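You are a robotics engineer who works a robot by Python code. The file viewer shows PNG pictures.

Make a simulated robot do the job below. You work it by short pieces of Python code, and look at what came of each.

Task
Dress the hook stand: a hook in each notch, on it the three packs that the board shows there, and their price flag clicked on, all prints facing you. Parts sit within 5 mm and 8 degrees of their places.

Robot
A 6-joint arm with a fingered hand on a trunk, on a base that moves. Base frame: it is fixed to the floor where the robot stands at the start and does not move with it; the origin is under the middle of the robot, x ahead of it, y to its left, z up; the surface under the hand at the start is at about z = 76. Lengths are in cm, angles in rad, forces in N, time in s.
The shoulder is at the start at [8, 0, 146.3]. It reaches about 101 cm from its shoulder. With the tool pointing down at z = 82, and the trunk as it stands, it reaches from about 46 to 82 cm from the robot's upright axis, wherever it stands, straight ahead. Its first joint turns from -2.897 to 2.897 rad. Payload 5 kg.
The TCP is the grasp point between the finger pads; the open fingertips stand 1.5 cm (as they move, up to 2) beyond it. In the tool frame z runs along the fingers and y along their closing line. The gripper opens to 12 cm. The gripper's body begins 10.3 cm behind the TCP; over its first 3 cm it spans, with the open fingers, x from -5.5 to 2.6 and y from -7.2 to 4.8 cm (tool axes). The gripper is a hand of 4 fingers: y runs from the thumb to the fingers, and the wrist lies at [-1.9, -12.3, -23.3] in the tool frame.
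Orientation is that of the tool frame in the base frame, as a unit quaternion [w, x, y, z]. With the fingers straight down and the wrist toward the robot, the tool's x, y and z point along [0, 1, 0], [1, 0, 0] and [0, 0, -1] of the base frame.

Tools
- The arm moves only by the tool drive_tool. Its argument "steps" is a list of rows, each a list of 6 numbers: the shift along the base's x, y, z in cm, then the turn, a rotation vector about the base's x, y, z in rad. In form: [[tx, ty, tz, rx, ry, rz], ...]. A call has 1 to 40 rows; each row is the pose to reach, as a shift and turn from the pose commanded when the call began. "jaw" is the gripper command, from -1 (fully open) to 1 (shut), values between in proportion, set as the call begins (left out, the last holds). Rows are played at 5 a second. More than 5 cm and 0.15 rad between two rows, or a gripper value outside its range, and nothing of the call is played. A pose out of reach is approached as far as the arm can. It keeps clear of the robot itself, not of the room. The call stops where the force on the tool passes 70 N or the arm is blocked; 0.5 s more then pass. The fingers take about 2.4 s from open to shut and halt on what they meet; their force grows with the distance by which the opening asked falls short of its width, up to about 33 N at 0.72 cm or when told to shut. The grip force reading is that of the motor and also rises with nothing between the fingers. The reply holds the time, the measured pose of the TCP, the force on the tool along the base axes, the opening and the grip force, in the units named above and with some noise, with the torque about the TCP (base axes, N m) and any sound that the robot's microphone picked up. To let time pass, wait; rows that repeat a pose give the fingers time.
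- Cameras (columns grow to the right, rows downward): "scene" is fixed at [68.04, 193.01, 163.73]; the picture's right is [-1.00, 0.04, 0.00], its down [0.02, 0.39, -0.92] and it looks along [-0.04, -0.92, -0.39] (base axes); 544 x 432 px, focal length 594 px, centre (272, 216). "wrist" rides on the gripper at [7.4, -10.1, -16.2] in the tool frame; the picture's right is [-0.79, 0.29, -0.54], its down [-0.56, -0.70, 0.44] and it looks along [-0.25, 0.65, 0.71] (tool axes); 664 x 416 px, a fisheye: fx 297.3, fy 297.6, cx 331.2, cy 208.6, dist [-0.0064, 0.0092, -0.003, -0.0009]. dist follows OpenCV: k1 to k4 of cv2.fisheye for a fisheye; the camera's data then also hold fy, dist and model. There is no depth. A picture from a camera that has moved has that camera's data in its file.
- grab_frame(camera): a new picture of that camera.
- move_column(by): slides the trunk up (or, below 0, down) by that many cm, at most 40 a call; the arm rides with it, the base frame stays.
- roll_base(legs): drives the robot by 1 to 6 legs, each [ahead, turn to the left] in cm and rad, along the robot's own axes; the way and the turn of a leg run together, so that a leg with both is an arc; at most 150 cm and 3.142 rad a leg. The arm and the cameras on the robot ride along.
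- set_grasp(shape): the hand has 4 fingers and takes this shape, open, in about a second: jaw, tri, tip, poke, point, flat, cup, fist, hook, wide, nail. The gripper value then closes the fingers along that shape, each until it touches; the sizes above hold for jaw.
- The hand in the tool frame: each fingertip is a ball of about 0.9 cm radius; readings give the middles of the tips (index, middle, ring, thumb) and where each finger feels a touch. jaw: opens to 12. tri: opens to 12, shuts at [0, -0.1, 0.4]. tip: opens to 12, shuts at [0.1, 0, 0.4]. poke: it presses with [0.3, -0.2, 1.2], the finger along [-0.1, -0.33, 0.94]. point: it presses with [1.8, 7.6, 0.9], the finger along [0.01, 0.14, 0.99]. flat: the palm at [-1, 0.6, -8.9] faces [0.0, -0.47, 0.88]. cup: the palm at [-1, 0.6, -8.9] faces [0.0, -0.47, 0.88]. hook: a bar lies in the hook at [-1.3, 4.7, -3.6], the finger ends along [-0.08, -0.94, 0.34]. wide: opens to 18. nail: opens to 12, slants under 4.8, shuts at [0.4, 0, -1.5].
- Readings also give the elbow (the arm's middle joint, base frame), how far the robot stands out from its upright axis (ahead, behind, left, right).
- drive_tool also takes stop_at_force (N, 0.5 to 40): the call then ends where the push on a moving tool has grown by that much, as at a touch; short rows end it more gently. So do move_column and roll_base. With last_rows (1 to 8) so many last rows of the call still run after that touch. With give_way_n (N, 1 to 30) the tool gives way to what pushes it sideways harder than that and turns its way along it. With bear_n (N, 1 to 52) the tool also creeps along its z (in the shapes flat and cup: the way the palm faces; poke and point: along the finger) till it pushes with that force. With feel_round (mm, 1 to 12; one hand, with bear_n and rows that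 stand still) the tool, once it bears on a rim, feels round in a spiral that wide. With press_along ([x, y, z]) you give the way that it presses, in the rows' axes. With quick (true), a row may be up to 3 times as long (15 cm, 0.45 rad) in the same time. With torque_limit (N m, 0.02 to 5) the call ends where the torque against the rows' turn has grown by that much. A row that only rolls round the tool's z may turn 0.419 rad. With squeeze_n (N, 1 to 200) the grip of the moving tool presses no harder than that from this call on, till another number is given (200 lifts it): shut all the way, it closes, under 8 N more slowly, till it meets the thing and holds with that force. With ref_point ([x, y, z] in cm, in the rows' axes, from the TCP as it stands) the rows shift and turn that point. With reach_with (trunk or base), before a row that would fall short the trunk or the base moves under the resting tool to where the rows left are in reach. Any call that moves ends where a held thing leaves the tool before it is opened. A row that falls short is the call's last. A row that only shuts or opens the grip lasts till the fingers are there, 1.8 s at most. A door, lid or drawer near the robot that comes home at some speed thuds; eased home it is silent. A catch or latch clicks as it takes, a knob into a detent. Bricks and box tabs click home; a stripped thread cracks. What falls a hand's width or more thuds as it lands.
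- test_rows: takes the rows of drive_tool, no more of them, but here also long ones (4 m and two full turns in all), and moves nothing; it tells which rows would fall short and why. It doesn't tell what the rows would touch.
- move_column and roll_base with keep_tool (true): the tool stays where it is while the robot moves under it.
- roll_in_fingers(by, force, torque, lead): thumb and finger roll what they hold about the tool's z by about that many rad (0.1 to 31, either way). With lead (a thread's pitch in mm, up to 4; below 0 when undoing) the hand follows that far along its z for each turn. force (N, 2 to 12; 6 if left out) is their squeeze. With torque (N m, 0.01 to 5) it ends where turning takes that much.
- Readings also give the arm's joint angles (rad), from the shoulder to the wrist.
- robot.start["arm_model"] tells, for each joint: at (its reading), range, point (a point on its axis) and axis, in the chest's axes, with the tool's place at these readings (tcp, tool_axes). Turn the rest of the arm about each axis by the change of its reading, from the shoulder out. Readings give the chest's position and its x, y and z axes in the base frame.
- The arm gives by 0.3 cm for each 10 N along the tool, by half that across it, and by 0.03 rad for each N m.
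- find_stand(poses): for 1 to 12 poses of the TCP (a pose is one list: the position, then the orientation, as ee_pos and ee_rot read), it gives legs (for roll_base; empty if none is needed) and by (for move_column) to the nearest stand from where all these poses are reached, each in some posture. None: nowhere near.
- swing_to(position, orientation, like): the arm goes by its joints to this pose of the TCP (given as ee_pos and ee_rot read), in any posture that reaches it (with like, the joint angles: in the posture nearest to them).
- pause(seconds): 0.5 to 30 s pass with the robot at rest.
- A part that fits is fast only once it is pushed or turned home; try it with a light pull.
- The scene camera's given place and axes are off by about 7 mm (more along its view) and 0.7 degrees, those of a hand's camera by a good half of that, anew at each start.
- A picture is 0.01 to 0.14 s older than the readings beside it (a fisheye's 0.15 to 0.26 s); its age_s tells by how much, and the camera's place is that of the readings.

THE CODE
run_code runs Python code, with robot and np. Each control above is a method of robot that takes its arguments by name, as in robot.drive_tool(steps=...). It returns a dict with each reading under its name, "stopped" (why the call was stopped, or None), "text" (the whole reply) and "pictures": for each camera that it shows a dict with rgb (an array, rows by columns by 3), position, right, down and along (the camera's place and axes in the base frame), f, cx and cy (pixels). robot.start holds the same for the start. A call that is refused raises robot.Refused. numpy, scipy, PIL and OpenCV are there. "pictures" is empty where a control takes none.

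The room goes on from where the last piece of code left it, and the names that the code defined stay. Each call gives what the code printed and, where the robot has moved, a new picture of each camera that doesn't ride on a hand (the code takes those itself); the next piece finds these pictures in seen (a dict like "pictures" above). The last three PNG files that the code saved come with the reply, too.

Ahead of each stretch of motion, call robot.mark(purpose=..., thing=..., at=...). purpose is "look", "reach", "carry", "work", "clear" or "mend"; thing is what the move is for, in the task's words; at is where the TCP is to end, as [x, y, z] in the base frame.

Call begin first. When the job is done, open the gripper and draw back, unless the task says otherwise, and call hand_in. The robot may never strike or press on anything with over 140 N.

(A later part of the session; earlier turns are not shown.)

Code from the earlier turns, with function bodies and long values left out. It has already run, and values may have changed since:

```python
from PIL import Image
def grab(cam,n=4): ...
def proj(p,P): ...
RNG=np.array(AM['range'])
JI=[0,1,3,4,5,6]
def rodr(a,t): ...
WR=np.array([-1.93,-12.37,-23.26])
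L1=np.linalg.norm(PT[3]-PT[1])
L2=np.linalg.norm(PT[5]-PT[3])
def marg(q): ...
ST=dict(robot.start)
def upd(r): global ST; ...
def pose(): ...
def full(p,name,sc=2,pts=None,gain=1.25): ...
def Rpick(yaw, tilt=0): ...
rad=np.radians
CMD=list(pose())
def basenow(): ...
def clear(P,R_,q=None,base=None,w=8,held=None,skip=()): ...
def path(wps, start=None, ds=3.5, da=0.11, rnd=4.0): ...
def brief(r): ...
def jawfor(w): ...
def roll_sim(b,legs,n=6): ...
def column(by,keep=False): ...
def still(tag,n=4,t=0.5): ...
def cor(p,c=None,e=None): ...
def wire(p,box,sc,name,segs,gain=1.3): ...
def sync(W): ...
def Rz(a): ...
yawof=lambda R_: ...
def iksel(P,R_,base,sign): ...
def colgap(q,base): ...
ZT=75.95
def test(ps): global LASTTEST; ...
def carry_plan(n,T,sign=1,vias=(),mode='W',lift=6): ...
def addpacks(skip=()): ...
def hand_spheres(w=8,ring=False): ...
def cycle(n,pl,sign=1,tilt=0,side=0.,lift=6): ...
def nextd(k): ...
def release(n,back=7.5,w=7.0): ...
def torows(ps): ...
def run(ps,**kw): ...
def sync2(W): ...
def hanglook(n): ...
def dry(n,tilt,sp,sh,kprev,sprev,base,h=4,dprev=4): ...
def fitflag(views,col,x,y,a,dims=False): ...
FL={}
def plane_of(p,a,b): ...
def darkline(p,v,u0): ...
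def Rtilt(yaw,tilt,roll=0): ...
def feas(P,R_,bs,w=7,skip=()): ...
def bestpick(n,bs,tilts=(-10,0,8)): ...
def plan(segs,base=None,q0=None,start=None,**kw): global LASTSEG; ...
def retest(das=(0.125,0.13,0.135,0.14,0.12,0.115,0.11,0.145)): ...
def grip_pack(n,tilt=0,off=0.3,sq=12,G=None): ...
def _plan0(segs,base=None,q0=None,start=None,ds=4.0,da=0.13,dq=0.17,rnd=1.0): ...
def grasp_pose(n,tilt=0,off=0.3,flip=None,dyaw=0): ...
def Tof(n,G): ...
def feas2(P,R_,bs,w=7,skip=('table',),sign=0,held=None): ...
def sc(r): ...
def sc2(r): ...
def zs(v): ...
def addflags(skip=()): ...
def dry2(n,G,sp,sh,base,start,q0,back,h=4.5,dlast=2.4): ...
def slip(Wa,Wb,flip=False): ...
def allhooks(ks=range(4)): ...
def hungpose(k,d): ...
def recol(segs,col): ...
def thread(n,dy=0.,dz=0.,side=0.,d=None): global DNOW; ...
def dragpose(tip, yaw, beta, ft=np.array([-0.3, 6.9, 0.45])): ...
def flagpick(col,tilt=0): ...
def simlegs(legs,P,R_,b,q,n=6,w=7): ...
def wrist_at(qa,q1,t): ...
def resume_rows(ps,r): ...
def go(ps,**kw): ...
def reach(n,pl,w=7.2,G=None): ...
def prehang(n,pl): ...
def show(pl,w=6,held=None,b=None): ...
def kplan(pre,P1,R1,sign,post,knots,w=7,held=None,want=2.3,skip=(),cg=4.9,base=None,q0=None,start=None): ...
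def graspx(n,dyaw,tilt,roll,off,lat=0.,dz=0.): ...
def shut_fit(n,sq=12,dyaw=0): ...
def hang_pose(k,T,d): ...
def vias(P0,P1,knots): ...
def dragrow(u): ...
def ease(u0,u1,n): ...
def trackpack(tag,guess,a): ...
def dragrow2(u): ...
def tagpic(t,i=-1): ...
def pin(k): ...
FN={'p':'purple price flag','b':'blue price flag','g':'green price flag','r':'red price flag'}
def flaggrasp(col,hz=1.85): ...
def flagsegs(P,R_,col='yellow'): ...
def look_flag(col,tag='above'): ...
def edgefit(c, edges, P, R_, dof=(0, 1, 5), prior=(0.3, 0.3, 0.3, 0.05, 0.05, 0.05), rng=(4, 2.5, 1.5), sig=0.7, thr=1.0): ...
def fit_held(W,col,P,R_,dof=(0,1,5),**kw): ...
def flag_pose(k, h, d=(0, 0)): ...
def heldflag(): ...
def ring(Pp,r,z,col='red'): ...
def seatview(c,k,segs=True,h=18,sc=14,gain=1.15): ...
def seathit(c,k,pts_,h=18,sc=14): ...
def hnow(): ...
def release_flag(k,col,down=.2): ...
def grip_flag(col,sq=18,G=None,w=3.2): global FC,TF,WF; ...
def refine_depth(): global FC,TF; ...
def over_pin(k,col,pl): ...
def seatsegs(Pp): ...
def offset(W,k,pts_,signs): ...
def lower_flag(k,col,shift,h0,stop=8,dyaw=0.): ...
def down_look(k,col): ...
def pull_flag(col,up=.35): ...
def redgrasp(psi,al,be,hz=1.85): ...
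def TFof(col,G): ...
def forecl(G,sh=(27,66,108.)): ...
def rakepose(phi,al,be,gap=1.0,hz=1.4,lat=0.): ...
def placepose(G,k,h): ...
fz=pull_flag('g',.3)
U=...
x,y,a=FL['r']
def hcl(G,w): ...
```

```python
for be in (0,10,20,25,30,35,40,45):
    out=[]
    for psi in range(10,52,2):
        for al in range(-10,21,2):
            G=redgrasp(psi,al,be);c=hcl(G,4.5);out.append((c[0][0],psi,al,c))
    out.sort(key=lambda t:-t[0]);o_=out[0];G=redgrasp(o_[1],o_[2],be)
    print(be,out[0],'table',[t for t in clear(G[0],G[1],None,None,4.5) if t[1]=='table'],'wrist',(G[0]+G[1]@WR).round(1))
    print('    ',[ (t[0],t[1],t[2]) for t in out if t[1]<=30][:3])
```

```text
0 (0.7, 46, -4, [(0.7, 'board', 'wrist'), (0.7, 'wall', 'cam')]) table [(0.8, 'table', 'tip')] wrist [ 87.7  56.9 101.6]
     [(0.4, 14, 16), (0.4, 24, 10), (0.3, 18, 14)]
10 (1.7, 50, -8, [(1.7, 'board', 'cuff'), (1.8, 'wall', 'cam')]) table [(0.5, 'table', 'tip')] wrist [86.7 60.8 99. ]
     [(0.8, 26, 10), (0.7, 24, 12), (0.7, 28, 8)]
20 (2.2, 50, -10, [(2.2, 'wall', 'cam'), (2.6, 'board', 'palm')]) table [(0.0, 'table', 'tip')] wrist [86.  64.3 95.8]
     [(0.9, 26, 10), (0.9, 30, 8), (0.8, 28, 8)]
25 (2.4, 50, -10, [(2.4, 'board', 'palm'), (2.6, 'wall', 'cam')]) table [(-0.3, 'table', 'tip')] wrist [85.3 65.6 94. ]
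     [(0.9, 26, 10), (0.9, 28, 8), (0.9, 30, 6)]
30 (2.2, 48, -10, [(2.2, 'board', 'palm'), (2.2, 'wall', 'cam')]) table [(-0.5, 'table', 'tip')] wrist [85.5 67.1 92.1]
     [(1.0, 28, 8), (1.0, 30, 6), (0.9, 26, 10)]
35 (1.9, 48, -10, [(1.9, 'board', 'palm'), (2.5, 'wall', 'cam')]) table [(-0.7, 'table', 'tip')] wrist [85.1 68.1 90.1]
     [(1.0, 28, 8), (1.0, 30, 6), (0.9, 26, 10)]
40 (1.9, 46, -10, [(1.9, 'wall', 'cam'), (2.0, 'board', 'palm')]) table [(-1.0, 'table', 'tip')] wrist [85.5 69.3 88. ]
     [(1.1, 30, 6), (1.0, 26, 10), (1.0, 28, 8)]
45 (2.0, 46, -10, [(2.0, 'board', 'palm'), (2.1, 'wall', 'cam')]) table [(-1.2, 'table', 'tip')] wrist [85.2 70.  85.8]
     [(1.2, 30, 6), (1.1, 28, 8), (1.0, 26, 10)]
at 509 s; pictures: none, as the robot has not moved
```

```python
_hs_tri=hand_spheres
def hs_tip(w=8,ring=False):
    S=[((-1.9,-12.3,-23.3),4.8,'wrist'),((-1.9,-8.1,-17.7),3.8,'cuff'),((7.9,-11.1,-17.3),2.0,'cam'),((4.5,-9.8,-17.4),1.0,'strut')]
    for t in np.linspace(0,1,4):
        for x_ in (-3.9,-1.7,0.5): S.append(((x_ if t>0 else x_*.6-.7,-5+7.5*t,-14.6+5.1*t),2.1,'palm'))
    k=np.array([1.5,3.2,-9.3]);m=np.array([.8,3.8+.27*w,-4.7]);t_=np.array([.1,w/2+.9,.4])
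    for t in (0,.33,.66,1): S.append((k+(m-k)*t,1.25,'fing'))
    for t in (.25,.5,.75): S.append((m+(t_-m)*t,1.1,'fing'))
    S.append((t_,.9,'tip'))
    k=np.array([0,-3,-11.5]);m=np.array([0,-2.6-.22*w,-5.5]);t_=np.array([0,-w/2-.9,.3])
    for t in (0,.5,1): S.append((k+(m-k)*t,2.0-.5*t,'thumb'))
    for t in (.25,.5,.75): S.append((m+(t_-m)*t,1.2,'thumb'))
    S.append((t_,.9,'tip'))
    for dx in(0,2.8):
        for p_,r_ in zip([[-4.3,3.2,-9],[-4.2,3,-4.8],[-3.9,.2,-4.8],[-3.3,-.7,-6.8]],[1.3,1.3,1.2,1]): S.append((np.array(p_)+[dx,0,0],r_,'ring'))
    return np.array([s[0] for s in S],float),np.array([s[1] for s in S]),[s[2] for s in S]
def Rend(phi,al,be):
    # thumb toward phi; first roll about the closing line by al, then tip the closing line by be
    u=np.array([np.cos(rad(phi)),np.sin(rad(phi)),0]);t=np.array([u[1],-u[0],0])
    return rodr(t,-rad(be))@Rpick(rad(phi-90),rad(al))
hand_spheres=hs_tip
for psi in (75,80,85,90,95,100):
  for be in (0,5,10):
    out=[]
    for al in range(-70,-9,5):
        R_=Rend(a+180+psi,al,be);G=(np.array([x,y,ZT+1.9])-R_@[0,0,.4],R_);c=hcl(G,6.4);out.append((c[0][0],al,c,[t for t in clear(G[0],G[1],None,None,6.4) if t[1]=='table'],(G[0]+G[1]@WR).round(0)))
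    out.sort(key=lambda t:-min(t[0],t[3][0][0]+2));print(psi,be,out[0])
hand_spheres=_hs_tri
print('face pinch, 1 cm toward the thumb')
for psi in (34,37,40,43,46):
  for be in (0,5,10,14):
    out=[]
    for al in range(-12,13,1):
        G=redgrasp(psi,al,be,2.0);G=(G[0]-G[1]@[0,1.,0],G[1]);c=hcl(G,6.5);out.append((c[0][0],al,c,[t for t in clear(G[0],G[1],None,None,6.5) if t[1]=='table']))
    out.sort(key=lambda t:-t[0]);print(psi,be,out[0])
```

```text
75 0 (0.1, -20, [(0.1, 'wall', 'fing'), (1.0, 'board', 'wrist')], [(1.0, 'table', 'tip')], array([ 87.,  58., 101.]))
75 5 (0.4, -20, [(0.4, 'wall', 'fing'), (1.1, 'board', 'cuff')], [(0.7, 'table', 'tip')], array([ 85.,  60., 100.]))
75 10 (0.5, -25, [(0.5, 'wall', 'fing'), (1.8, 'board', 'cuff')], [(0.4, 'table', 'tip')], array([85., 62., 98.]))
80 0 (-0.1, -20, [(-0.1, 'board', 'wrist'), (-0.0, 'wall', 'fing')], [(1.0, 'table', 'tip')], array([ 86.,  58., 101.]))
80 5 (0.2, -20, [(0.2, 'board', 'cuff'), (0.3, 'wall', 'fing')], [(0.7, 'table', 'tip')], array([ 84.,  59., 100.]))
80 10 (0.4, -25, [(0.4, 'wall', 'fing'), (0.8, 'board', 'cuff')], [(0.4, 'table', 'tip')], array([84., 61., 98.]))
85 0 (-0.3, -25, [(-0.3, 'wall', 'fing'), (0.8, 'board', 'wrist')], [(1.0, 'table', 'tip')], array([ 86.,  59., 100.]))
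85 5 (0.0, -25, [(0.0, 'wall', 'fing'), (0.4, 'board', 'cuff')], [(0.7, 'table', 'tip')], array([84., 60., 99.]))
85 10 (0.2, -30, [(0.2, 'wall', 'fing'), (1.1, 'board', 'cuff')], [(0.4, 'table', 'tip')], array([84., 62., 97.]))
90 0 (-0.3, -25, [(-0.3, 'wall', 'fing'), (-0.2, 'board', 'wrist')], [(1.0, 'table', 'tip')], array([ 85.,  58., 100.]))
90 5 (-0.1, -30, [(-0.1, 'wall', 'fing'), (0.6, 'board', 'cuff')], [(0.7, 'table', 'tip')], array([84., 61., 98.]))
90 10 (0.1, -35, [(0.1, 'wall', 'fing'), (1.5, 'board', 'cuff')], [(0.4, 'table', 'tip')], array([83., 63., 96.]))
95 0 (-0.4, -30, [(-0.4, 'wall', 'fing'), (0.6, 'board', 'cuff')], [(1.0, 'table', 'tip')], array([84., 59., 99.]))
95 5 (-0.2, -35, [(-0.2, 'wall', 'fing'), (0.8, 'board', 'cuff')], [(0.7, 'table', 'tip')], array([83., 62., 97.]))
95 10 (0.2, -35, [(0.2, 'wall', 'fing'), (0.4, 'board', 'cuff')], [(0.4, 'table', 'tip')], array([82., 62., 96.]))
100 0 (-0.3, -35, [(-0.3, 'wall', 'fing'), (0.5, 'board', 'cuff')], [(0.9, 'table', 'tip')], array([83., 60., 98.]))
100 5 (-0.1, -40, [(-0.1, 'wall', 'fing'), (1.0, 'board', 'cuff')], [(0.7, 'table', 'tip')], array([82., 62., 96.]))
100 10 (0.3, -40, [(0.3, 'wall', 'fing'), (0.7, 'board', 'cuff')], [(0.4, 'table', 'tip')], array([81., 63., 95.]))
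face pinch, 1 cm toward the thumb
34 0 (0.6, 4, [(0.6, 'wall', 'cam'), (0.7, 'board', 'wrist')], [(0.9, 'table', 'tip')])
34 5 (0.8, 4, [(0.8, 'wall', 'cam'), (0.9, 'board', 'cuff')], [(0.8, 'table', 'tip')])
34 10 (1.1, 4, [(1.1, 'wall', 'cam'), (1.4, 'board', 'cuff')], [(0.3, 'table', 'tip')])
34 14 (1.3, 4, [(1.3, 'wall', 'cam'), (1.4, 'board', 'palm')], [(-0.0, 'table', 'tip')])
37 0 (0.7, 2, [(0.7, 'board', 'wrist'), (0.7, 'wall', 'cam')], [(1.0, 'table', 'tip')])
37 5 (1.0, 2, [(1.0, 'board', 'cuff'), (1.0, 'wall', 'cam')], [(0.8, 'table', 'tip')])
37 10 (1.3, 2, [(1.3, 'board', 'cuff'), (1.3, 'wall', 'cam')], [(0.3, 'table', 'tip')])
37 14 (1.5, 2, [(1.5, 'wall', 'cam'), (1.6, 'board', 'palm')], [(-0.0, 'table', 'tip')])
40 0 (0.8, 0, [(0.8, 'board', 'wrist'), (0.8, 'wall', 'cam')], [(1.0, 'table', 'tip')])
40 5 (1.1, 0, [(1.1, 'board', 'cuff'), (1.2, 'wall', 'cam')], [(0.8, 'table', 'tip')])
40 10 (1.3, 0, [(1.3, 'board', 'cuff'), (1.5, 'wall', 'cam')], [(0.3, 'table', 'tip')])
40 14 (1.7, 0, [(1.7, 'board', 'palm'), (1.8, 'wall', 'cam')], [(-0.0, 'table', 'tip')])
43 0 (0.9, -2, [(0.9, 'board', 'wrist'), (0.9, 'wall', 'cam')], [(1.0, 'table', 'tip')])
43 5 (1.1, -3, [(1.1, 'wall', 'cam'), (1.5, 'board', 'cuff')], [(0.8, 'table', 'tip')])
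43 10 (1.5, -3, [(1.5, 'wall', 'cam'), (1.6, 'board', 'cuff')], [(0.3, 'table', 'tip')])
43 14 (1.8, -3, [(1.8, 'wall', 'cam'), (1.9, 'board', 'cuff')], [(-0.0, 'table', 'tip')])
46 0 (1.0, -4, [(1.0, 'board', 'wrist'), (1.1, 'wall', 'cam')], [(1.0, 'table', 'tip')])
46 5 (1.3, -5, [(1.3, 'wall', 'cam'), (1.5, 'board', 'cuff')], [(0.8, 'table', 'tip')])
46 10 (1.6, -5, [(1.6, 'board', 'cuff'), (1.8, 'wall', 'cam')], [(0.3, 'table', 'tip')])
46 14 (1.9, -6, [(1.9, 'wall', 'cam'), (2.2, 'board', 'cuff')], [(-0.0, 'table', 'tip')])
at 509 s; pictures: none, as the robot has not moved
```

```python
print('L',L1,L2);b0=basenow();print(b0, ST.get('robot stands out') , [k for k in ST.keys()])
def Rface(phi,al,be): return Rend(phi,al,be)
def pickpose(phi=105,al=0,be=8,hz=1.9,off=.3,lat=-.35):
    x,y,a=FL['r'];R_=Rface(phi,al,be);u=np.array([np.cos(rad(phi)),np.sin(rad(phi)),0]);t=np.array([u[1],-u[0],0])
    return np.array([x,y,ZT+hz])+off*u+lat*t-R_@[0,0,.42],R_
for phi,al,be in [(105,0,8),(105,-1,8),(105,-1,10),(107,-2,10),(107,-3,10),(105,-2,12)]:
    G=pickpose(phi,al,be);print(phi,al,be,clear(G[0],G[1],None,None,5.,None,('fr',))[:3],(G[0]+G[1]@WR).round(1))
G=pickpose(106,-2,10)
for by in (52,56,60):
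  for z in (118,124,130,136):
    bs=(20.3,by,1.45,z)
    for s in(-1,1):
        q=iksel(G[0],G[1],bs,s)
        if q is not None: print(bs,s,q[JI].round(2),'m %.2f col %.1f'%(marg(q),colgap(q,bs)),clear(G[0],G[1],q,bs,5.,None,('fr','table'))[:2])
```

```text
L 40.90039730858369 34.20453478707173
(14.52, 9.25, np.float64(-0.6172387423917214), 146.15) None ['stopped', 'text', 'time', 'ee_pos', 'ee_rot', 'force', 'mean force', 'torque', 'grip_width', 'gripper_force', 'shape', 'fingertips', 'joint angles', 'elbow', "joints allow a turn about the tool's z of", 'trunk travel left (down, up)', 'robot x, y, heading', 'stands out', 'chest position', 'chest axes', 'pictures']
105 0 8 [(0.6, 'table', 'tip'), (0.8, 'board', 'cuff'), (1.4, 'wall', 'cam')] [86.1 60.3 99.6]
105 -1 8 [(0.6, 'table', 'tip'), (1.1, 'board', 'cuff'), (1.1, 'wall', 'cam')] [86.5 60.4 99.6]
105 -1 10 [(0.5, 'table', 'tip'), (1.2, 'board', 'cuff'), (1.3, 'wall', 'cam')] [86.3 61.1 99.1]
107 -2 10 [(0.5, 'table', 'tip'), (1.1, 'board', 'cuff'), (1.5, 'wall', 'cam')] [86.2 61.  99.1]
107 -3 10 [(0.5, 'table', 'tip'), (1.2, 'wall', 'cam'), (1.4, 'board', 'cuff')] [86.6 61.1 99.1]
105 -2 12 [(0.4, 'table', 'tip'), (1.1, 'wall', 'cam'), (1.6, 'board', 'cuff')] [86.5 61.9 98.5]
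(20.3, 52, 1.45, 118) -1 [ 1.43  0.79  1.1  -0.8  -1.63  1.14] m 0.38 col 25.0 [(1.3, 'board', 'cuff'), (1.3, 'wall', 'cam')]
(20.3, 52, 1.45, 118) 1 [ 1.43  0.79  1.1   2.35  1.63 -2.  ] m 0.38 col 25.0 [(1.3, 'board', 'cuff'), (1.3, 'wall', 'cam')]
(20.3, 52, 1.45, 124) -1 [ 1.43  0.77  0.97 -0.8  -1.52  1.25] m 0.49 col 24.5 [(1.3, 'board', 'cuff'), (1.3, 'wall', 'cam')]
(20.3, 52, 1.45, 124) 1 [ 1.43  0.77  0.97  2.35  1.52 -1.89] m 0.49 col 24.5 [(1.3, 'board', 'cuff'), (1.3, 'wall', 'cam')]
(20.3, 52, 1.45, 130) -1 [ 1.43  0.78  0.77 -0.81 -1.39  1.39] m 0.61 col 24.7 [(1.3, 'board', 'cuff'), (1.3, 'wall', 'cam')]
(20.3, 52, 1.45, 130) 1 [ 1.43  0.78  0.77  2.33  1.39 -1.76] m 0.53 col 24.7 [(1.3, 'board', 'cuff'), (1.3, 'wall', 'cam')]
(20.3, 52, 1.45, 136) -1 [ 1.43  0.9   0.35 -0.88 -1.19  1.62] m 0.31 col 27.2 [(1.3, 'board', 'cuff'), (1.3, 'wall', 'cam')]
(20.3, 52, 1.45, 136) 1 [ 1.43  0.9   0.35  2.27  1.19 -1.52] m 0.31 col 27.1 [(1.3, 'board', 'cuff'), (1.3, 'wall', 'cam')]
(20.3, 56, 1.45, 118) -1 [ 1.49  0.79  1.09 -0.78 -1.59  1.1 ] m 0.42 col 24.0 [(1.3, 'board', 'cuff'), (1.3, 'wall', 'cam')]
(20.3, 56, 1.45, 118) 1 [ 1.49  0.79  1.09  2.36  1.59 -2.04] m 0.42 col 24.0 [(1.3, 'board', 'cuff'), (1.3, 'wall', 'cam')]
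(20.3, 56, 1.45, 124) -1 [ 1.49  0.77  0.96 -0.78 -1.48  1.21] m 0.53 col 23.4 [(1.3, 'board', 'cuff'), (1.3, 'wall', 'cam')]
(20.3, 56, 1.45, 124) 1 [ 1.49  0.77  0.96  2.36  1.48 -1.93] m 0.50 col 23.4 [(1.3, 'board', 'cuff'), (1.3, 'wall', 'cam')]
(20.3, 56, 1.45, 130) -1 [ 1.49  0.78  0.77 -0.8  -1.35  1.34] m 0.66 col 23.7 [(1.3, 'board', 'cuff'), (1.3, 'wall', 'cam')]
(20.3, 56, 1.45, 130) 1 [ 1.49  0.78  0.77  2.34  1.35 -1.8 ] m 0.52 col 23.7 [(1.3, 'board', 'cuff'), (1.3, 'wall', 'cam')]
(20.3, 56, 1.45, 136) -1 [ 1.49  0.91  0.33 -0.88 -1.14  1.59] m 0.29 col 26.2 [(1.3, 'board', 'cuff'), (1.3, 'wall', 'cam')]
(20.3, 56, 1.45, 136) 1 [ 1.49  0.91  0.33  2.26  1.14 -1.55] m 0.30 col 26.2 [(1.3, 'board', 'cuff'), (1.3, 'wall', 'cam')]
(20.3, 60, 1.45, 118) -1 [ 1.56  0.8   1.07 -0.76 -1.54  1.07] m 0.47 col 23.1 [(1.3, 'board', 'cuff'), (1.3, 'wall', 'cam')]
(20.3, 60, 1.45, 118) 1 [ 1.56  0.8   1.07  2.38  1.54 -2.08] m 0.47 col 23.1 [(1.3, 'board', 'cuff'), (1.3, 'wall', 'cam')]
(20.3, 60, 1.45, 124) -1 [ 1.56  0.78  0.94 -0.77 -1.43  1.17] m 0.58 col 22.6 [(1.3, 'board', 'cuff'), (1.3, 'wall', 'cam')]
(20.3, 60, 1.45, 124) 1 [ 1.56  0.78  0.94  2.37  1.43 -1.97] m 0.49 col 22.6 [(1.3, 'board', 'cuff'), (1.3, 'wall', 'cam')]
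(20.3, 60, 1.45, 130) -1 [ 1.56  0.79  0.74 -0.8  -1.29  1.31] m 0.71 col 22.9 [(1.3, 'board', 'cuff'), (1.3, 'wall', 'cam')]
(20.3, 60, 1.45, 130) 1 [ 1.56  0.79  0.74  2.34  1.29 -1.83] m 0.52 col 22.9 [(1.3, 'board', 'cuff'), (1.3, 'wall', 'cam')]
at 509 s; pictures: none, as the robot has not moved
```

```python
print(ST['robot x, y, heading'],ST['stands out'],ST['trunk travel left (down, up)'])
F1=flag_pose(1,2.9);F0=flag_pose(1,0)
def qinfo(P,R_,bs,w=3.2,s=-1):
    q=iksel(P,R_,bs,s)
    return None if q is None else '%s m %.2f col %.1f'%(q[JI].round(2),marg(q),colgap(q,bs))
for by in (56,52,48,40,30):
  for z in (130,140,146,152,156):
    bs=(20.3-(55.9-by)*.12,by,1.45,z);print(by,z,qinfo(*F1,bs),'|',qinfo(*F0,bs))
print()
for z in (130,136,142):
  bs=(19.8,52,1.45,z)
  for xy in [(66,66),(72,66),(78,68),(72,74)]:
    for phi in (90,110):
        P=np.array([*xy,78.3]);print(z,xy,phi,qinfo(P,Rface(phi,0,0),bs),'|',qinfo(P,Rface(phi+180,0,0),bs))
```

```text
[14.17, 9.36, -0.619] [46.5, 29.6, 43.6, 33.8] [-74.0, 10.0]
56 130 [ 2.13  0.69  2.05  0.47 -2.16 -0.3 ] m -0.15 col 10.6 | [ 2.13  0.63  2.05  0.45 -2.1  -0.33] m -0.10 col 9.1
56 140 [ 2.13  0.48  2.02  0.42 -1.95 -0.41] m 0.06 col 5.8 | [ 2.13  0.43  2.    0.41 -1.88 -0.44] m 0.13 col 4.8
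56 146 [ 2.13  0.38  1.97  0.4  -1.8  -0.48] m 0.20 col 4.0 | [ 2.13  0.34  1.94  0.39 -1.73 -0.51] m 0.27 col 3.6
56 152 [ 2.13  0.3   1.89  0.39 -1.66 -0.54] m 0.35 col 3.4 | [ 2.13  0.27  1.85  0.39 -1.58 -0.57] m 0.42 col 3.4
56 156 [ 2.13  0.26  1.83  0.39 -1.55 -0.58] m 0.45 col 3.5 | [ 2.13  0.23  1.77  0.39 -1.48 -0.61] m 0.53 col 3.6
52 130 [ 2.05  0.67  2.12  0.43 -2.19 -0.25] m -0.18 col 11.3 | [ 2.05  0.6   2.12  0.41 -2.12 -0.28] m -0.12 col 9.8
52 140 [ 2.05  0.45  2.09  0.37 -1.96 -0.35] m 0.05 col 6.5 | [ 2.05  0.4   2.07  0.36 -1.89 -0.38] m 0.12 col 5.6
52 146 [ 2.05  0.34  2.04  0.36 -1.81 -0.41] m 0.20 col 4.9 | [ 2.05  0.3   2.    0.35 -1.73 -0.44] m 0.27 col 4.6
52 152 [ 2.05  0.26  1.96  0.35 -1.65 -0.47] m 0.35 col 4.6 | [ 2.05  0.22  1.91  0.34 -1.58 -0.5 ] m 0.43 col 4.7
52 156 [ 2.05  0.21  1.89  0.35 -1.55 -0.51] m 0.46 col 4.8 | [ 2.05  0.19  1.83  0.35 -1.47 -0.54] m 0.54 col 5.0
48 130 [ 1.96  0.65  2.18  0.38 -2.21 -0.2 ] m -0.20 col 12.4 | [ 1.96  0.58  2.18  0.36 -2.14 -0.23] m -0.14 col 10.8
48 140 [ 1.96  0.42  2.15  0.33 -1.97 -0.3 ] m 0.04 col 7.5 | [ 1.96  0.37  2.12  0.32 -1.89 -0.32] m 0.11 col 6.6
48 146 [ 1.96  0.31  2.09  0.31 -1.81 -0.35] m 0.20 col 6.0 | [ 1.96  0.26  2.05  0.3  -1.73 -0.38] m 0.28 col 5.8
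48 152 [ 1.96  0.22  2.01  0.3  -1.65 -0.4 ] m 0.36 col 5.8 | [ 1.96  0.19  1.96  0.3  -1.57 -0.43] m 0.44 col 5.9
48 156 [ 1.96  0.17  1.94  0.3  -1.54 -0.44] m 0.47 col 6.0 | [ 1.96  0.15  1.89  0.3  -1.46 -0.46] m 0.55 col 6.3
40 130 [ 1.77  0.62  2.25  0.25 -2.24 -0.11] m -0.23 col 15.2 | [ 1.77  0.55  2.25  0.23 -2.17 -0.13] m -0.16 col 13.5
40 140 [ 1.77  0.38  2.22  0.21 -1.98 -0.18] m 0.03 col 10.1 | [ 1.77  0.32  2.2   0.2  -1.89 -0.2 ] m 0.11 col 9.1
40 146 [ 1.77  0.26  2.16  0.2  -1.8  -0.22] m 0.20 col 8.5 | [ 1.77  0.22  2.13  0.19 -1.72 -0.24] m 0.29 col 8.1
40 152 [ 1.77  0.17  2.08  0.19 -1.63 -0.25] m 0.38 col 8.1 | [ 1.77  0.13  2.03  0.19 -1.55 -0.27] m 0.46 col 8.2
40 156 [ 1.77  0.12  2.01  0.19 -1.51 -0.28] m 0.49 col 8.3 | [ 1.77  0.09  1.96  0.19 -1.43 -0.29] m 0.58 col 8.5
30 130 [ 1.51  0.61  2.28  0.05 -2.25 -0.02] m -0.24 col 19.5 | [ 1.51  0.54  2.28  0.05 -2.17 -0.03] m -0.16 col 17.7
30 140 [ 1.51  0.37  2.24  0.04 -1.97 -0.04] m 0.04 col 13.9 | [ 1.51  0.31  2.22  0.04 -1.89 -0.04] m 0.12 col 12.7
30 146 [ 1.51  0.25  2.19  0.04 -1.79 -0.05] m 0.21 col 11.7 | [ 1.51  0.2   2.15  0.04 -1.71 -0.05] m 0.30 col 11.1
30 152 [ 1.51  0.15  2.1   0.04 -1.61 -0.05] m 0.39 col 10.7 | [ 1.51  0.12  2.05  0.04 -1.53 -0.06] m 0.48 col 10.5
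30 156 [ 1.51  0.1   2.03  0.04 -1.49 -0.06] m 0.51 col 10.4 | [ 1.51  0.07  1.98  0.04 -1.41 -0.06] m 0.59 col 10.4

130 (66, 66) 90 [ 1.05  0.26  1.72 -0.71 -2.13  1.63] m -0.12 col 17.5 | [ 1.58  0.28  1.7   0.7  -1.97 -1.42] m 0.04 col 11.2
130 (66, 66) 110 [ 1.04  0.16  1.85 -0.71 -1.96  1.34] m 0.05 col 15.3 | [ 1.54  0.37  1.56  0.69 -2.12 -1.7 ] m -0.11 col 13.4
130 (72, 66) 90 [ 1.09  0.4   1.51 -0.69 -2.05  1.64] m -0.05 col 20.5 | [ 1.57  0.42  1.48  0.68 -1.9  -1.46] m 0.11 col 14.1
130 (72, 66) 110 [ 1.09  0.29  1.67 -0.69 -1.89  1.33] m 0.12 col 17.8 | [ 1.53  0.52  1.31  0.66 -2.04 -1.76] m -0.03 col 17.0
130 (78, 68) 90 [ 1.1   0.56  1.24 -0.66 -1.97  1.71] m 0.04 col 24.8 | [ 1.52  0.57  1.22  0.66 -1.79 -1.49] m 0.22 col 18.4
130 (78, 68) 110 [ 1.1   0.45  1.43 -0.67 -1.82  1.39] m 0.19 col 21.8 | [ 1.49  0.7   0.99  0.63 -1.9  -1.82] m 0.10 col 21.8
130 (72, 74) 90 [ 0.96  0.48  1.38 -0.66 -2.09  1.79] m -0.09 col 24.5 | [ 1.42  0.41  1.49  0.67 -1.81 -1.34] m 0.19 col 16.3
130 (72, 74) 110 [ 0.95  0.37  1.55 -0.69 -1.94  1.47] m 0.06 col 21.6 | [ 1.39  0.52  1.31  0.67 -1.95 -1.64] m 0.05 col 19.2
136 (66, 66) 90 [ 1.05  0.23  1.58 -0.66 -2.    1.75] m 0.00 col 16.8 | [ 1.58  0.25  1.56  0.67 -1.84 -1.53] m 0.17 col 10.8
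136 (66, 66) 110 [ 1.04  0.13  1.72 -0.67 -1.82  1.45] m 0.18 col 14.5 | [ 1.54  0.34  1.42  0.64 -1.99 -1.82] m 0.02 col 13.0
136 (72, 66) 90 [ 1.09  0.37  1.37 -0.64 -1.92  1.75] m 0.08 col 19.9 | [ 1.57  0.4   1.33  0.66 -1.77 -1.57] m 0.24 col 13.7
136 (72, 66) 110 [ 1.09  0.26  1.54 -0.66 -1.76  1.44] m 0.25 col 17.1 | [ 1.53  0.51  1.15  0.62 -1.9  -1.87] m 0.11 col 16.7
136 (78, 68) 90 [ 1.1   0.56  1.07 -0.62 -1.83  1.82] m 0.18 col 24.7 | [ 1.52  0.57  1.05  0.65 -1.65 -1.6 ] m 0.35 col 18.3
136 (78, 68) 110 [ 1.1   0.43  1.29 -0.65 -1.69  1.49] m 0.32 col 21.3 | [ 1.49  0.72  0.78  0.6  -1.74 -1.93] m 0.26 col 22.3
136 (72, 74) 90 [ 0.96  0.46  1.23 -0.61 -1.96  1.9 ] m 0.05 col 24.1 | [ 1.42  0.39  1.35  0.65 -1.68 -1.44] m 0.32 col 15.8
136 (72, 74) 110 [ 0.95  0.35  1.41 -0.66 -1.81  1.58] m 0.19 col 21.0 | [ 1.39  0.51  1.16  0.64 -1.82 -1.75] m 0.19 col 18.9
142 (66, 66) 90 [ 1.05  0.23  1.41 -0.62 -1.86  1.86] m 0.14 col 16.6 | [ 1.58  0.24  1.39  0.65 -1.7  -1.64] m 0.31 col 10.8
142 (66, 66) 110 [ 1.04  0.12  1.56 -0.65 -1.69  1.56] m 0.32 col 14.3 | [ 1.54  0.35  1.24  0.6  -1.84 -1.93] m 0.16 col 13.0
142 (72, 66) 90 [ 1.09  0.38  1.19 -0.61 -1.78  1.86] m 0.23 col 20.0 | [ 1.57  0.41  1.14  0.64 -1.62 -1.68] m 0.38 col 13.9
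142 (72, 66) 110 [ 1.09  0.26  1.37 -0.65 -1.62  1.55] m 0.39 col 17.0 | [ 1.53  0.53  0.93  0.59 -1.74 -1.98] m 0.27 col 17.3
142 (78, 68) 90 [ 1.1   0.59  0.84 -0.6  -1.66  1.94] m 0.35 col 25.6 | [ 1.52  0.61  0.81  0.65 -1.49 -1.72] m 0.52 col 19.2
142 (78, 68) 110 [ 1.1   0.44  1.09 -0.65 -1.54  1.6 ] m 0.46 col 21.6 | None
142 (72, 74) 90 [ 0.96  0.48  1.02 -0.58 -1.8   2.01] m 0.20 col 24.5 | [ 1.42  0.4   1.16  0.65 -1.54 -1.55] m 0.47 col 15.9
142 (72, 74) 110 [ 0.95  0.35  1.23 -0.64 -1.67  1.69] m 0.33 col 21.0 | [ 1.39  0.53  0.94  0.62 -1.66 -1.87] m 0.34 col 19.5
at 509 s; pictures: none, as the robot has not moved
```

```python
R0=CMD[1].copy();b0=basenow();turn=1.45-b0[2];print(turn)
for Pr in ([62,18,109.5],[63,17.4,109.5]):
    Pr=np.array(Pr,float);q=iksel(Pr,R0,b0,-1);print(Pr)
    bs,q=simlegs([(0,turn)],Pr,R0,b0,q,n=6,w=3.2)
    for d in np.linspace(0,43,6):
        s=d*np.array([np.cos(1.45),np.sin(1.45),0]);b2=(bs[0]+s[0],bs[1]+s[1],bs[2],bs[3]);print('  ',(Pr+s).round(1),clear(Pr+s,R0,q,b2,3.2)[0])
    for dz in (8,16):
        print('  down',clear(Pr+s-[0,0,dz],R0,q,b2[:3]+(b2[3]-dz,),3.2)[0])
print(b2)
for z in (130,138):
  bs=b2[:3]+(z,)
  for xy in [(74,72),(77,73),(80,75)]:
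    for phi in (95,105):
        P=np.array([*xy,78.3]);print(z,xy,phi,qinfo(P,Rface(phi,0,0),bs),'|',qinfo(P,Rface(phi+180,0,0),bs),clear(P,Rface(phi+180,0,0),iksel(P,Rface(phi+180,0,0),bs,-1),bs,3.2,None,('table',))[0])
```

```text
2.067238742391721
[ 62.   18.  109.5]
[ 14.5   9.2  -0.3 146.2] [-0.58  0.09  2.49 -0.19 -1.95  0.17] col 16.3 (4.6, 'flag3', 'tip')
[ 14.5   9.2   0.1 146.2] [-0.15  0.07  2.52 -0.14 -1.95  0.12] col 16.7 (4.6, 'flag3', 'tip')
[ 14.5   9.2   0.4 146.2] [ 0.29  0.08  2.51 -0.07 -1.94  0.07] col 16.7 (4.6, 'flag3', 'tip')
[ 14.5   9.2   0.8 146.2] [ 0.72  0.1   2.48 -0.02 -1.93  0.02] col 16.0 (4.6, 'flag3', 'tip')
[ 14.5   9.2   1.1 146.2] [ 1.12  0.15  2.42  0.01 -1.92 -0.01] col 14.3 (4.6, 'flag3', 'tip')
[ 14.5   9.2   1.4 146.2] [ 1.49  0.2   2.34  0.03 -1.89 -0.02] col 11.4 (4.6, 'flag3', 'tip')
   [ 62.   18.  109.5] (4.6, 'flag3', 'tip')
   [ 63.   26.5 109.5] (4.0, 'flag2', 'tip')
   [ 64.1  35.1 109.5] (5.0, 'flag2', 'tip')
   [ 65.1  43.6 109.5] (3.2, 'flag0', 'tip')
   [ 66.1  52.1 109.5] (3.2, 'flag0', 'tip')
   [ 67.2  60.7 109.5] (9.4, 'flag0', 'tip')
  down (5.5, 'flag0', 'ring')
  down (4.8, 'flag0', 'palm')
[ 63.   17.4 109.5]
[ 14.5   9.2  -0.3 146.2] [-0.55  0.11  2.47 -0.18 -1.94  0.16] col 17.0 (3.9, 'flag3', 'tip')
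[ 14.5   9.2   0.1 146.2] [-0.12  0.09  2.5  -0.12 -1.94  0.11] col 17.4 (3.9, 'flag3', 'tip')
[ 14.5   9.2   0.4 146.2] [ 0.32  0.1   2.49 -0.06 -1.94  0.05] col 17.3 (3.9, 'flag3', 'tip')
[ 14.5   9.2   0.8 146.2] [ 0.74  0.12  2.45 -0.01 -1.93  0.01] col 16.5 (3.9, 'flag3', 'tip')
[ 14.5   9.2   1.1 146.2] [ 1.14  0.17  2.39  0.03 -1.91 -0.02] col 14.5 (3.9, 'flag3', 'tip')
[ 14.5   9.2   1.4 146.2] [ 1.5   0.22  2.31  0.04 -1.88 -0.03] col 11.4 (3.9, 'flag3', 'tip')
   [ 63.   17.4 109.5] (3.9, 'flag3', 'tip')
   [ 64.   25.9 109.5] (3.5, 'flag2', 'tip')
   [ 65.1  34.5 109.5] (4.4, 'flag2', 'tip')
   [ 66.1  43.  109.5] (3.3, 'flag0', 'tip')
   [ 67.1  51.5 109.5] (3.1, 'flag0', 'tip')
   [ 68.2  60.1 109.5] (8.8, 'board', 'fing')
  down (5.0, 'flag0', 'ring')
  down (4.2, 'flag0', 'palm')
(np.float64(19.701619082796764), np.float64(51.936658614616306), np.float64(1.45), 146.15)
130 (74, 72) 95 [ 1.    0.48  1.38 -0.67 -2.02  1.68] m -0.01 col 23.9 | [ 1.45  0.49  1.36  0.67 -1.84 -1.47] m 0.16 col 17.7 (1.7, 'rail', 'wrist')
130 (74, 72) 105 [ 1.    0.42  1.47 -0.69 -1.94  1.52] m 0.07 col 22.4 | [ 1.44  0.55  1.26  0.67 -1.91 -1.62] m 0.10 col 19.2 (2.3, 'rail', 'wrist')
130 (77, 73) 95 [ 1.01  0.56  1.24 -0.66 -1.97  1.72] m 0.04 col 26.1 | [ 1.43  0.57  1.22  0.66 -1.79 -1.49] m 0.22 col 19.9 (2.4, 'board', 'wrist')
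130 (77, 73) 105 [ 1.    0.5   1.34 -0.67 -1.9   1.55] m 0.11 col 24.6 | [ 1.42  0.64  1.11  0.65 -1.85 -1.65] m 0.16 col 21.6 (2.9, 'board', 'wrist')
130 (80, 75) 95 [ 1.    0.67  1.04 -0.64 -1.9   1.78] m 0.10 col 29.1 | [ 1.4   0.67  1.05  0.65 -1.71 -1.51] m 0.30 col 22.7 (4.2, 'board', 'wrist')
130 (80, 75) 105 [ 1.    0.6   1.16 -0.66 -1.84  1.6 ] m 0.16 col 27.4 | [ 1.39  0.74  0.92  0.64 -1.76 -1.68] m 0.25 col 24.6 (5.1, 'board', 'wrist')
138 (74, 72) 95 [ 1.    0.46  1.17 -0.62 -1.84  1.83] m 0.17 col 23.5 | [ 1.45  0.48  1.14  0.65 -1.66 -1.61] m 0.34 col 17.4 (1.7, 'rail', 'wrist')
138 (74, 72) 105 [ 1.    0.4   1.27 -0.65 -1.77  1.66] m 0.24 col 21.9 | [ 1.44  0.54  1.03  0.63 -1.73 -1.77] m 0.28 col 19.1 (2.3, 'rail', 'wrist')
138 (77, 73) 95 [ 1.01  0.56  1.   -0.61 -1.78  1.86] m 0.23 col 26.2 | [ 1.43  0.58  0.98  0.64 -1.6  -1.64] m 0.41 col 20.0 (2.4, 'board', 'wrist')
138 (77, 73) 105 [ 1.    0.49  1.12 -0.64 -1.72  1.69] m 0.29 col 24.3 | [ 1.42  0.65  0.84  0.63 -1.65 -1.8 ] m 0.36 col 22.0 (2.9, 'board', 'wrist')
138 (80, 75) 95 [ 1.    0.7   0.75 -0.6  -1.69  1.93] m 0.32 col 29.9 | [ 1.4   0.7   0.76  0.65 -1.5  -1.67] m 0.50 col 23.4 (4.2, 'board', 'wrist')
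138 (80, 75) 105 [ 1.    0.61  0.91 -0.63 -1.65  1.75] m 0.36 col 27.7 | [ 1.39  0.81  0.54  0.63 -1.52 -1.86] m 0.49 col 26.1 (5.1, 'board', 'wrist')
at 509 s; pictures: none, as the robot has not moved
```

```python
R0=CMD[1].copy();Pr=np.array([63.4,17.8,109.4])
robot.mark(purpose='clear',thing=FN['g'],at=Pr.tolist())
ps=path([(U+[0,0,.5],R0),(Pr,R0)],ds=2.5,rnd=1.2);print([p.round(1).tolist() for p,_ in ps]);go(ps)
W=still('after green flag',3);full(W) if False else Image.fromarray(W['rgb']).save('a.png')
robot.mark(purpose='reach',thing=FN['r'],at=Pr.tolist())
r=upd(robot.roll_base(legs=[[0,1.45-basenow()[2]]],keep_tool=True));brief(r);CMD[:]=pose();print(basenow(),r['joint angles'],r['stands out'])
```

```text
[[69.1, 17.4, 106.2], [68.9, 17.4, 108.6], [67.1, 17.5, 109.3], [64.6, 17.7, 109.4], [63.4, 17.8, 109.4]]
ee_pos=[63.08, 17.63, 109.38] force=[-0.6, 0.0, 0.5] torque=[-0.04, 0.01, 0.03] grip_width=3.31 gripper_force=0.0  {"joints allow a turn about the tool's z of": [0.349, -0.873]}
  err [-0.32 -0.17 -0.02] [-0.     0.003 -0.001]
after green flag pos [63.11, 17.65, 109.38] F [-0.2, 0.7, 0.4] T [0.02, -0.02, 0.0] w 3.31
ee_pos=[63.75, 13.5, 109.33] force=[-0.3, 0.3, -0.1] torque=[0.01, 0.01, -0.01] grip_width=3.31 gripper_force=0.1  
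(14.57, 9.06, np.float64(1.3673996622845148), 146.15) [1.492, 0.22, 0.0, 2.302, 0.033, -1.883, -0.03] [29.6, 29.6, 33.8, 54.6]
at 528 s; pictures: scene, a.png
```

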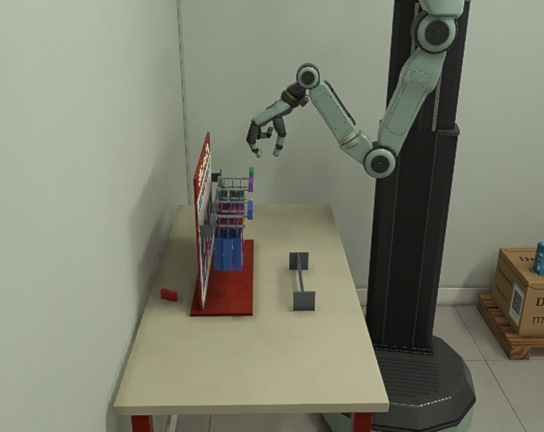

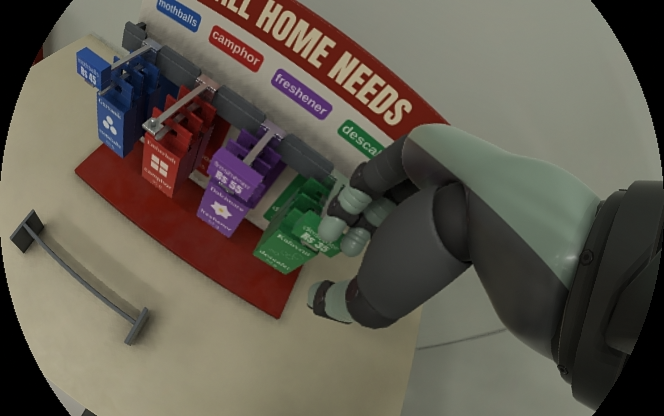

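```python
b0=basenow();P0,R0=pose();q=np.array(ST['joint angles']);leg=[43.5,.14];print(yawof(R0))
ok=True
for bs in roll_sim(b0,[leg],8):
    Rr=Rz(bs[2]-b0[2]);P=np.array([bs[0],bs[1],0])+Rr@(P0-[b0[0],b0[1],0]);c=clear(P,Rr@R0,q,bs,3.2)[0];print(np.round(bs,2),P.round(1),c);ok&=c[0]>2.4
if ok:
    robot.mark(purpose='reach',thing=FN['r'],at=P.tolist())
    r=upd(robot.roll_base(legs=[leg]));brief(r);CMD[:]=pose();print(basenow(),r['joint angles'])
    W=still('stand C',5);Image.fromarray(W['rgb']).save('a.png')
```

```text
85.70389412303643
[ 15.62  14.39   1.38 146.15] [ 64.7  19.7 109.3] (3.1, 'flag3', 'tip')
[ 16.58  19.75   1.4  146.15] [ 65.6  25.9 109.3] (2.9, 'flag2', 'tip')
[ 17.44  25.12   1.42 146.15] [ 66.3  32.1 109.3] (3.0, 'flag2', 'tip')
[ 18.21  30.5    1.44 146.15] [ 67.   38.4 109.3] (4.8, 'arm2', 'tip')
[ 18.89  35.89   1.45 146.15] [ 67.5  44.6 109.3] (2.9, 'flag0', 'tip')
[ 19.47  41.3    1.47 146.15] [ 67.9  50.9 109.3] (3.0, 'flag0', 'tip')
[ 19.96  46.72   1.49 146.15] [ 68.2  57.1 109.3] (6.3, 'flag0', 'tip')
[ 20.35  52.14   1.51 146.15] [ 68.4  63.4 109.3] (10.1, 'board', 'ring')
ee_pos=[68.65, 64.66, 109.22] force=[-0.2, 0.5, 0.7] torque=[-0.09, 0.02, 0.01] grip_width=3.31 gripper_force=0.2  
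(20.62, 53.73, np.float64(1.5027448102639478), 146.14) [1.491, 0.22, 0.0, 2.304, 0.031, -1.885, -0.03]
stand C pos [68.58, 64.54, 109.22] F [-0.1, -0.7, -0.2] T [-0.02, 0.02, 0.01] w 3.31
at 531 s; pictures: scene, a.png
```

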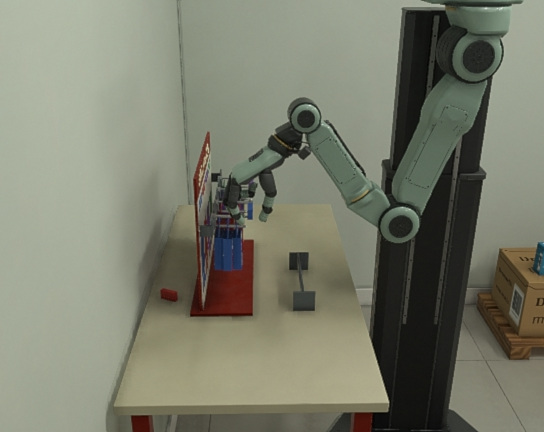

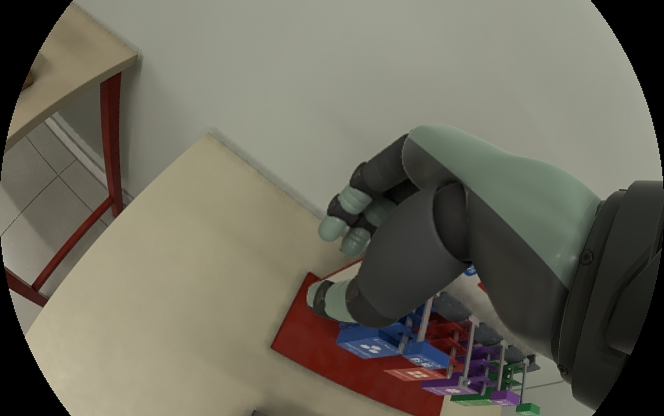

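```python
bC=basenow()[:3]+(131.,)
G=pickpose(106,-2,10);print(G[0],qinfo(*G,bC))
for dy in (0,2,4,6,8,10,12,15,18,22):
    out=[]
    for dx in np.arange(-12,1.1,.25):
        P=G[0]+[dx,dy,2.2 if dy else 0];q=iksel(P,G[1],bC,-1)
        if q is None: continue
        c=clear(P,G[1],q,bC,5.,None,('table','fr'));out.append((c[0][0],dx,c[:2],round(marg(q),2)))
    out.sort(key=lambda t:-t[0]);print(dy,out[0])
P0,R0=pose();print(clear(P0-[0,0,15.1],R0,np.array(ST['joint angles']),bC,3.3)[:2],clear(P0-[0,0,7],R0,np.array(ST['joint angles']),bC[:3]+(139,),3.3)[:2])
```

```text
[91.995 45.816 78.263] [ 1.51  0.79  0.72 -0.82 -1.35  1.4 ] m 0.66 col 23.7
0 (1.3, np.float64(0.0), [(1.3, 'board', 'cuff'), (1.3, 'wall', 'cam')], np.float64(0.66))
2 (1.7, np.float64(-0.5), [(1.7, 'board', 'palm'), (1.8, 'wall', 'cam')], np.float64(0.57))
4 (1.7, np.float64(-0.5), [(1.7, 'board', 'palm'), (1.8, 'wall', 'cam')], np.float64(0.55))
6 (1.8, np.float64(-0.5), [(1.8, 'wall', 'cam'), (2.0, 'board', 'palm')], np.float64(0.53))
8 (2.0, np.float64(-1.0), [(2.0, 'board', 'palm'), (2.3, 'wall', 'cam')], np.float64(0.5))
10 (2.3, np.float64(-1.25), [(2.3, 'board', 'palm'), (2.5, 'wall', 'cam')], np.float64(0.48))
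12 (2.6, np.float64(-1.5), [(2.6, 'board', 'palm'), (2.8, 'wall', 'cam')], np.float64(0.46))
15 (3.6, np.float64(-2.5), [(3.6, 'board', 'ring'), (3.8, 'wall', 'cam')], np.float64(0.41))
18 (5.5, np.float64(-4.25), [(5.5, 'plate', 'tip'), (5.5, 'wall', 'cam')], np.float64(0.35))
22 (8.4, np.float64(-12.0), [(8.4, 'board', 'fing'), (8.7, 'plate', 'tip')], np.float64(0.18))
[(7.9, 'rail', 'palm'), (8.7, 'flag0', 'palm')] [(8.9, 'rail', 'ring'), (9.7, 'flag0', 'ring')]
at 531 s; pictures: none, as the robot has not moved
```

```python
P1=G[0]+[-1.8,12,2.6]
robot.mark(purpose='reach',thing=FN['r'],at=P1.tolist())
column(-15);print(CMD[0],pose()[0])
pl=kplan([],G[0]+[-3.8,17,3.2],G[1],-1,[('L',P1,G[1])],[(0.5,[79,66.5,87.5])],5.,None,cg=4.6)
show(pl,5.);test(pl[0])
```

```text
ee_pos=[68.59, 64.41, 94.35] force=[1.2, 0.0, 1.0] torque=[0.0, -0.03, 0.0] grip_width=3.31 gripper_force=0.0  
  chest [20.48, 53.3, 131.37]
[68.65 64.66 94.22] [68.59 64.41 94.35]
0 [69.5 65.  93.7] [ 1.46  0.23  2.26 -0.01 -1.86  0.03] 12.1 (7.5, 'rail', 'palm')
1 [71.2 65.5 92.6] [ 1.43  0.25  2.18 -0.08 -1.84  0.15] 12.9 (6.7, 'rail', 'palm')
2 [72.9 65.9 91.5] [ 1.4   0.28  2.11 -0.15 -1.83  0.27] 13.7 (6.1, 'rail', 'palm')
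3 [74.6 66.2 90.4] [ 1.38  0.31  2.03 -0.21 -1.81  0.39] 14.6 (5.6, 'rail', 'palm')
4 [76.2 66.4 89.3] [ 1.35  0.34  1.95 -0.28 -1.79  0.51] 15.6 (5.4, 'rail', 'palm')
5 [77.9 66.5 88.2] [ 1.33  0.37  1.86 -0.35 -1.77  0.64] 16.6 (5.6, 'rail', 'palm')
6 [79.5 66.4 87.1] [ 1.31  0.4   1.76 -0.42 -1.75  0.77] 17.7 (5.5, 'board', 'palm')
7 [81.2 66.2 86.1] [ 1.29  0.44  1.66 -0.5  -1.73  0.89] 18.9 (5.3, 'board', 'palm')
8 [82.8 65.8 85. ] [ 1.27  0.48  1.55 -0.57 -1.71  1.02] 20.1 (5.2, 'board', 'palm')
9 [84.5 65.1 83.9] [ 1.26  0.53  1.42 -0.64 -1.7   1.16] 21.6 (5.1, 'board', 'ring')
10 [86.  64.3 82.9] [ 1.25  0.58  1.27 -0.71 -1.68  1.28] 23.1 (5.0, 'board', 'ring')
11 [87.2 63.5 82.1] [ 1.24  0.65  1.11 -0.77 -1.66  1.39] 24.8 (4.5, 'table', 'tip')
12 [88.4 62.1 81.5] [ 1.25  0.7   0.98 -0.81 -1.63  1.45] 25.9 (3.8, 'table', 'tip')
13 [89.5 59.6 81.1] [ 1.29  0.74  0.89 -0.82 -1.59  1.46] 26.2 (2.7, 'board', 'ring')
14 [90.2 57.8 80.9] [ 1.32  0.75  0.86 -0.82 -1.55  1.46] 26.0 (2.4, 'board', 'palm')
test: ok
at 534 s; pictures: scene
```

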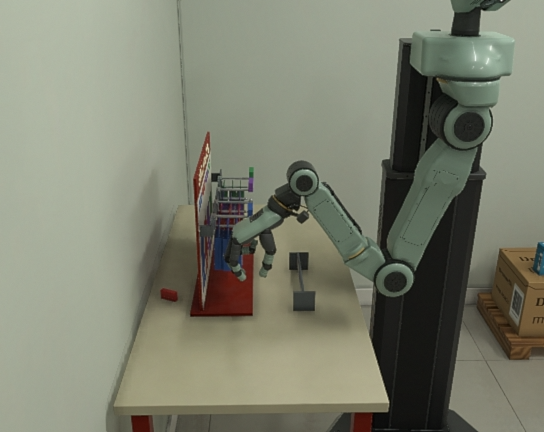

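```python
go(pl[0],jaw=jawfor(5.))
W1=still('red flag pre',6);sync(W1);S=cor(grab('scene',8))
c=cor(W1);uv=proj(c,np.array([[*FL['r'][:2],77.4]]))[0].astype(int);print(uv)
Image.fromarray(W1['rgb']).resize((1328,832),Image.BICUBIC).save('b.png')
wire(S,(110,180,290,330),6,'c.png',[],gain=1.1)
```

```text
ee_pos=[90.23, 57.55, 81.02] force=[0.3, -0.2, 0.6] torque=[0.02, 0.02, -0.02] grip_width=4.95 gripper_force=0.1  {"joints allow a turn about the tool's z of": [0.349, -2.793]}
  err [ 0.04 -0.27  0.16] [-0.    -0.004  0.002]
red flag pre pos [90.27, 57.52, 81.0] F [-0.4, 0.1, -0.1] T [0.0, 0.02, 0.01] w 4.95
sync [ 0.08 -0.2   0.09] [ 0.001 -0.005  0.003]
[343 199]
at 538 s; pictures: scene, b.png, c.png
```

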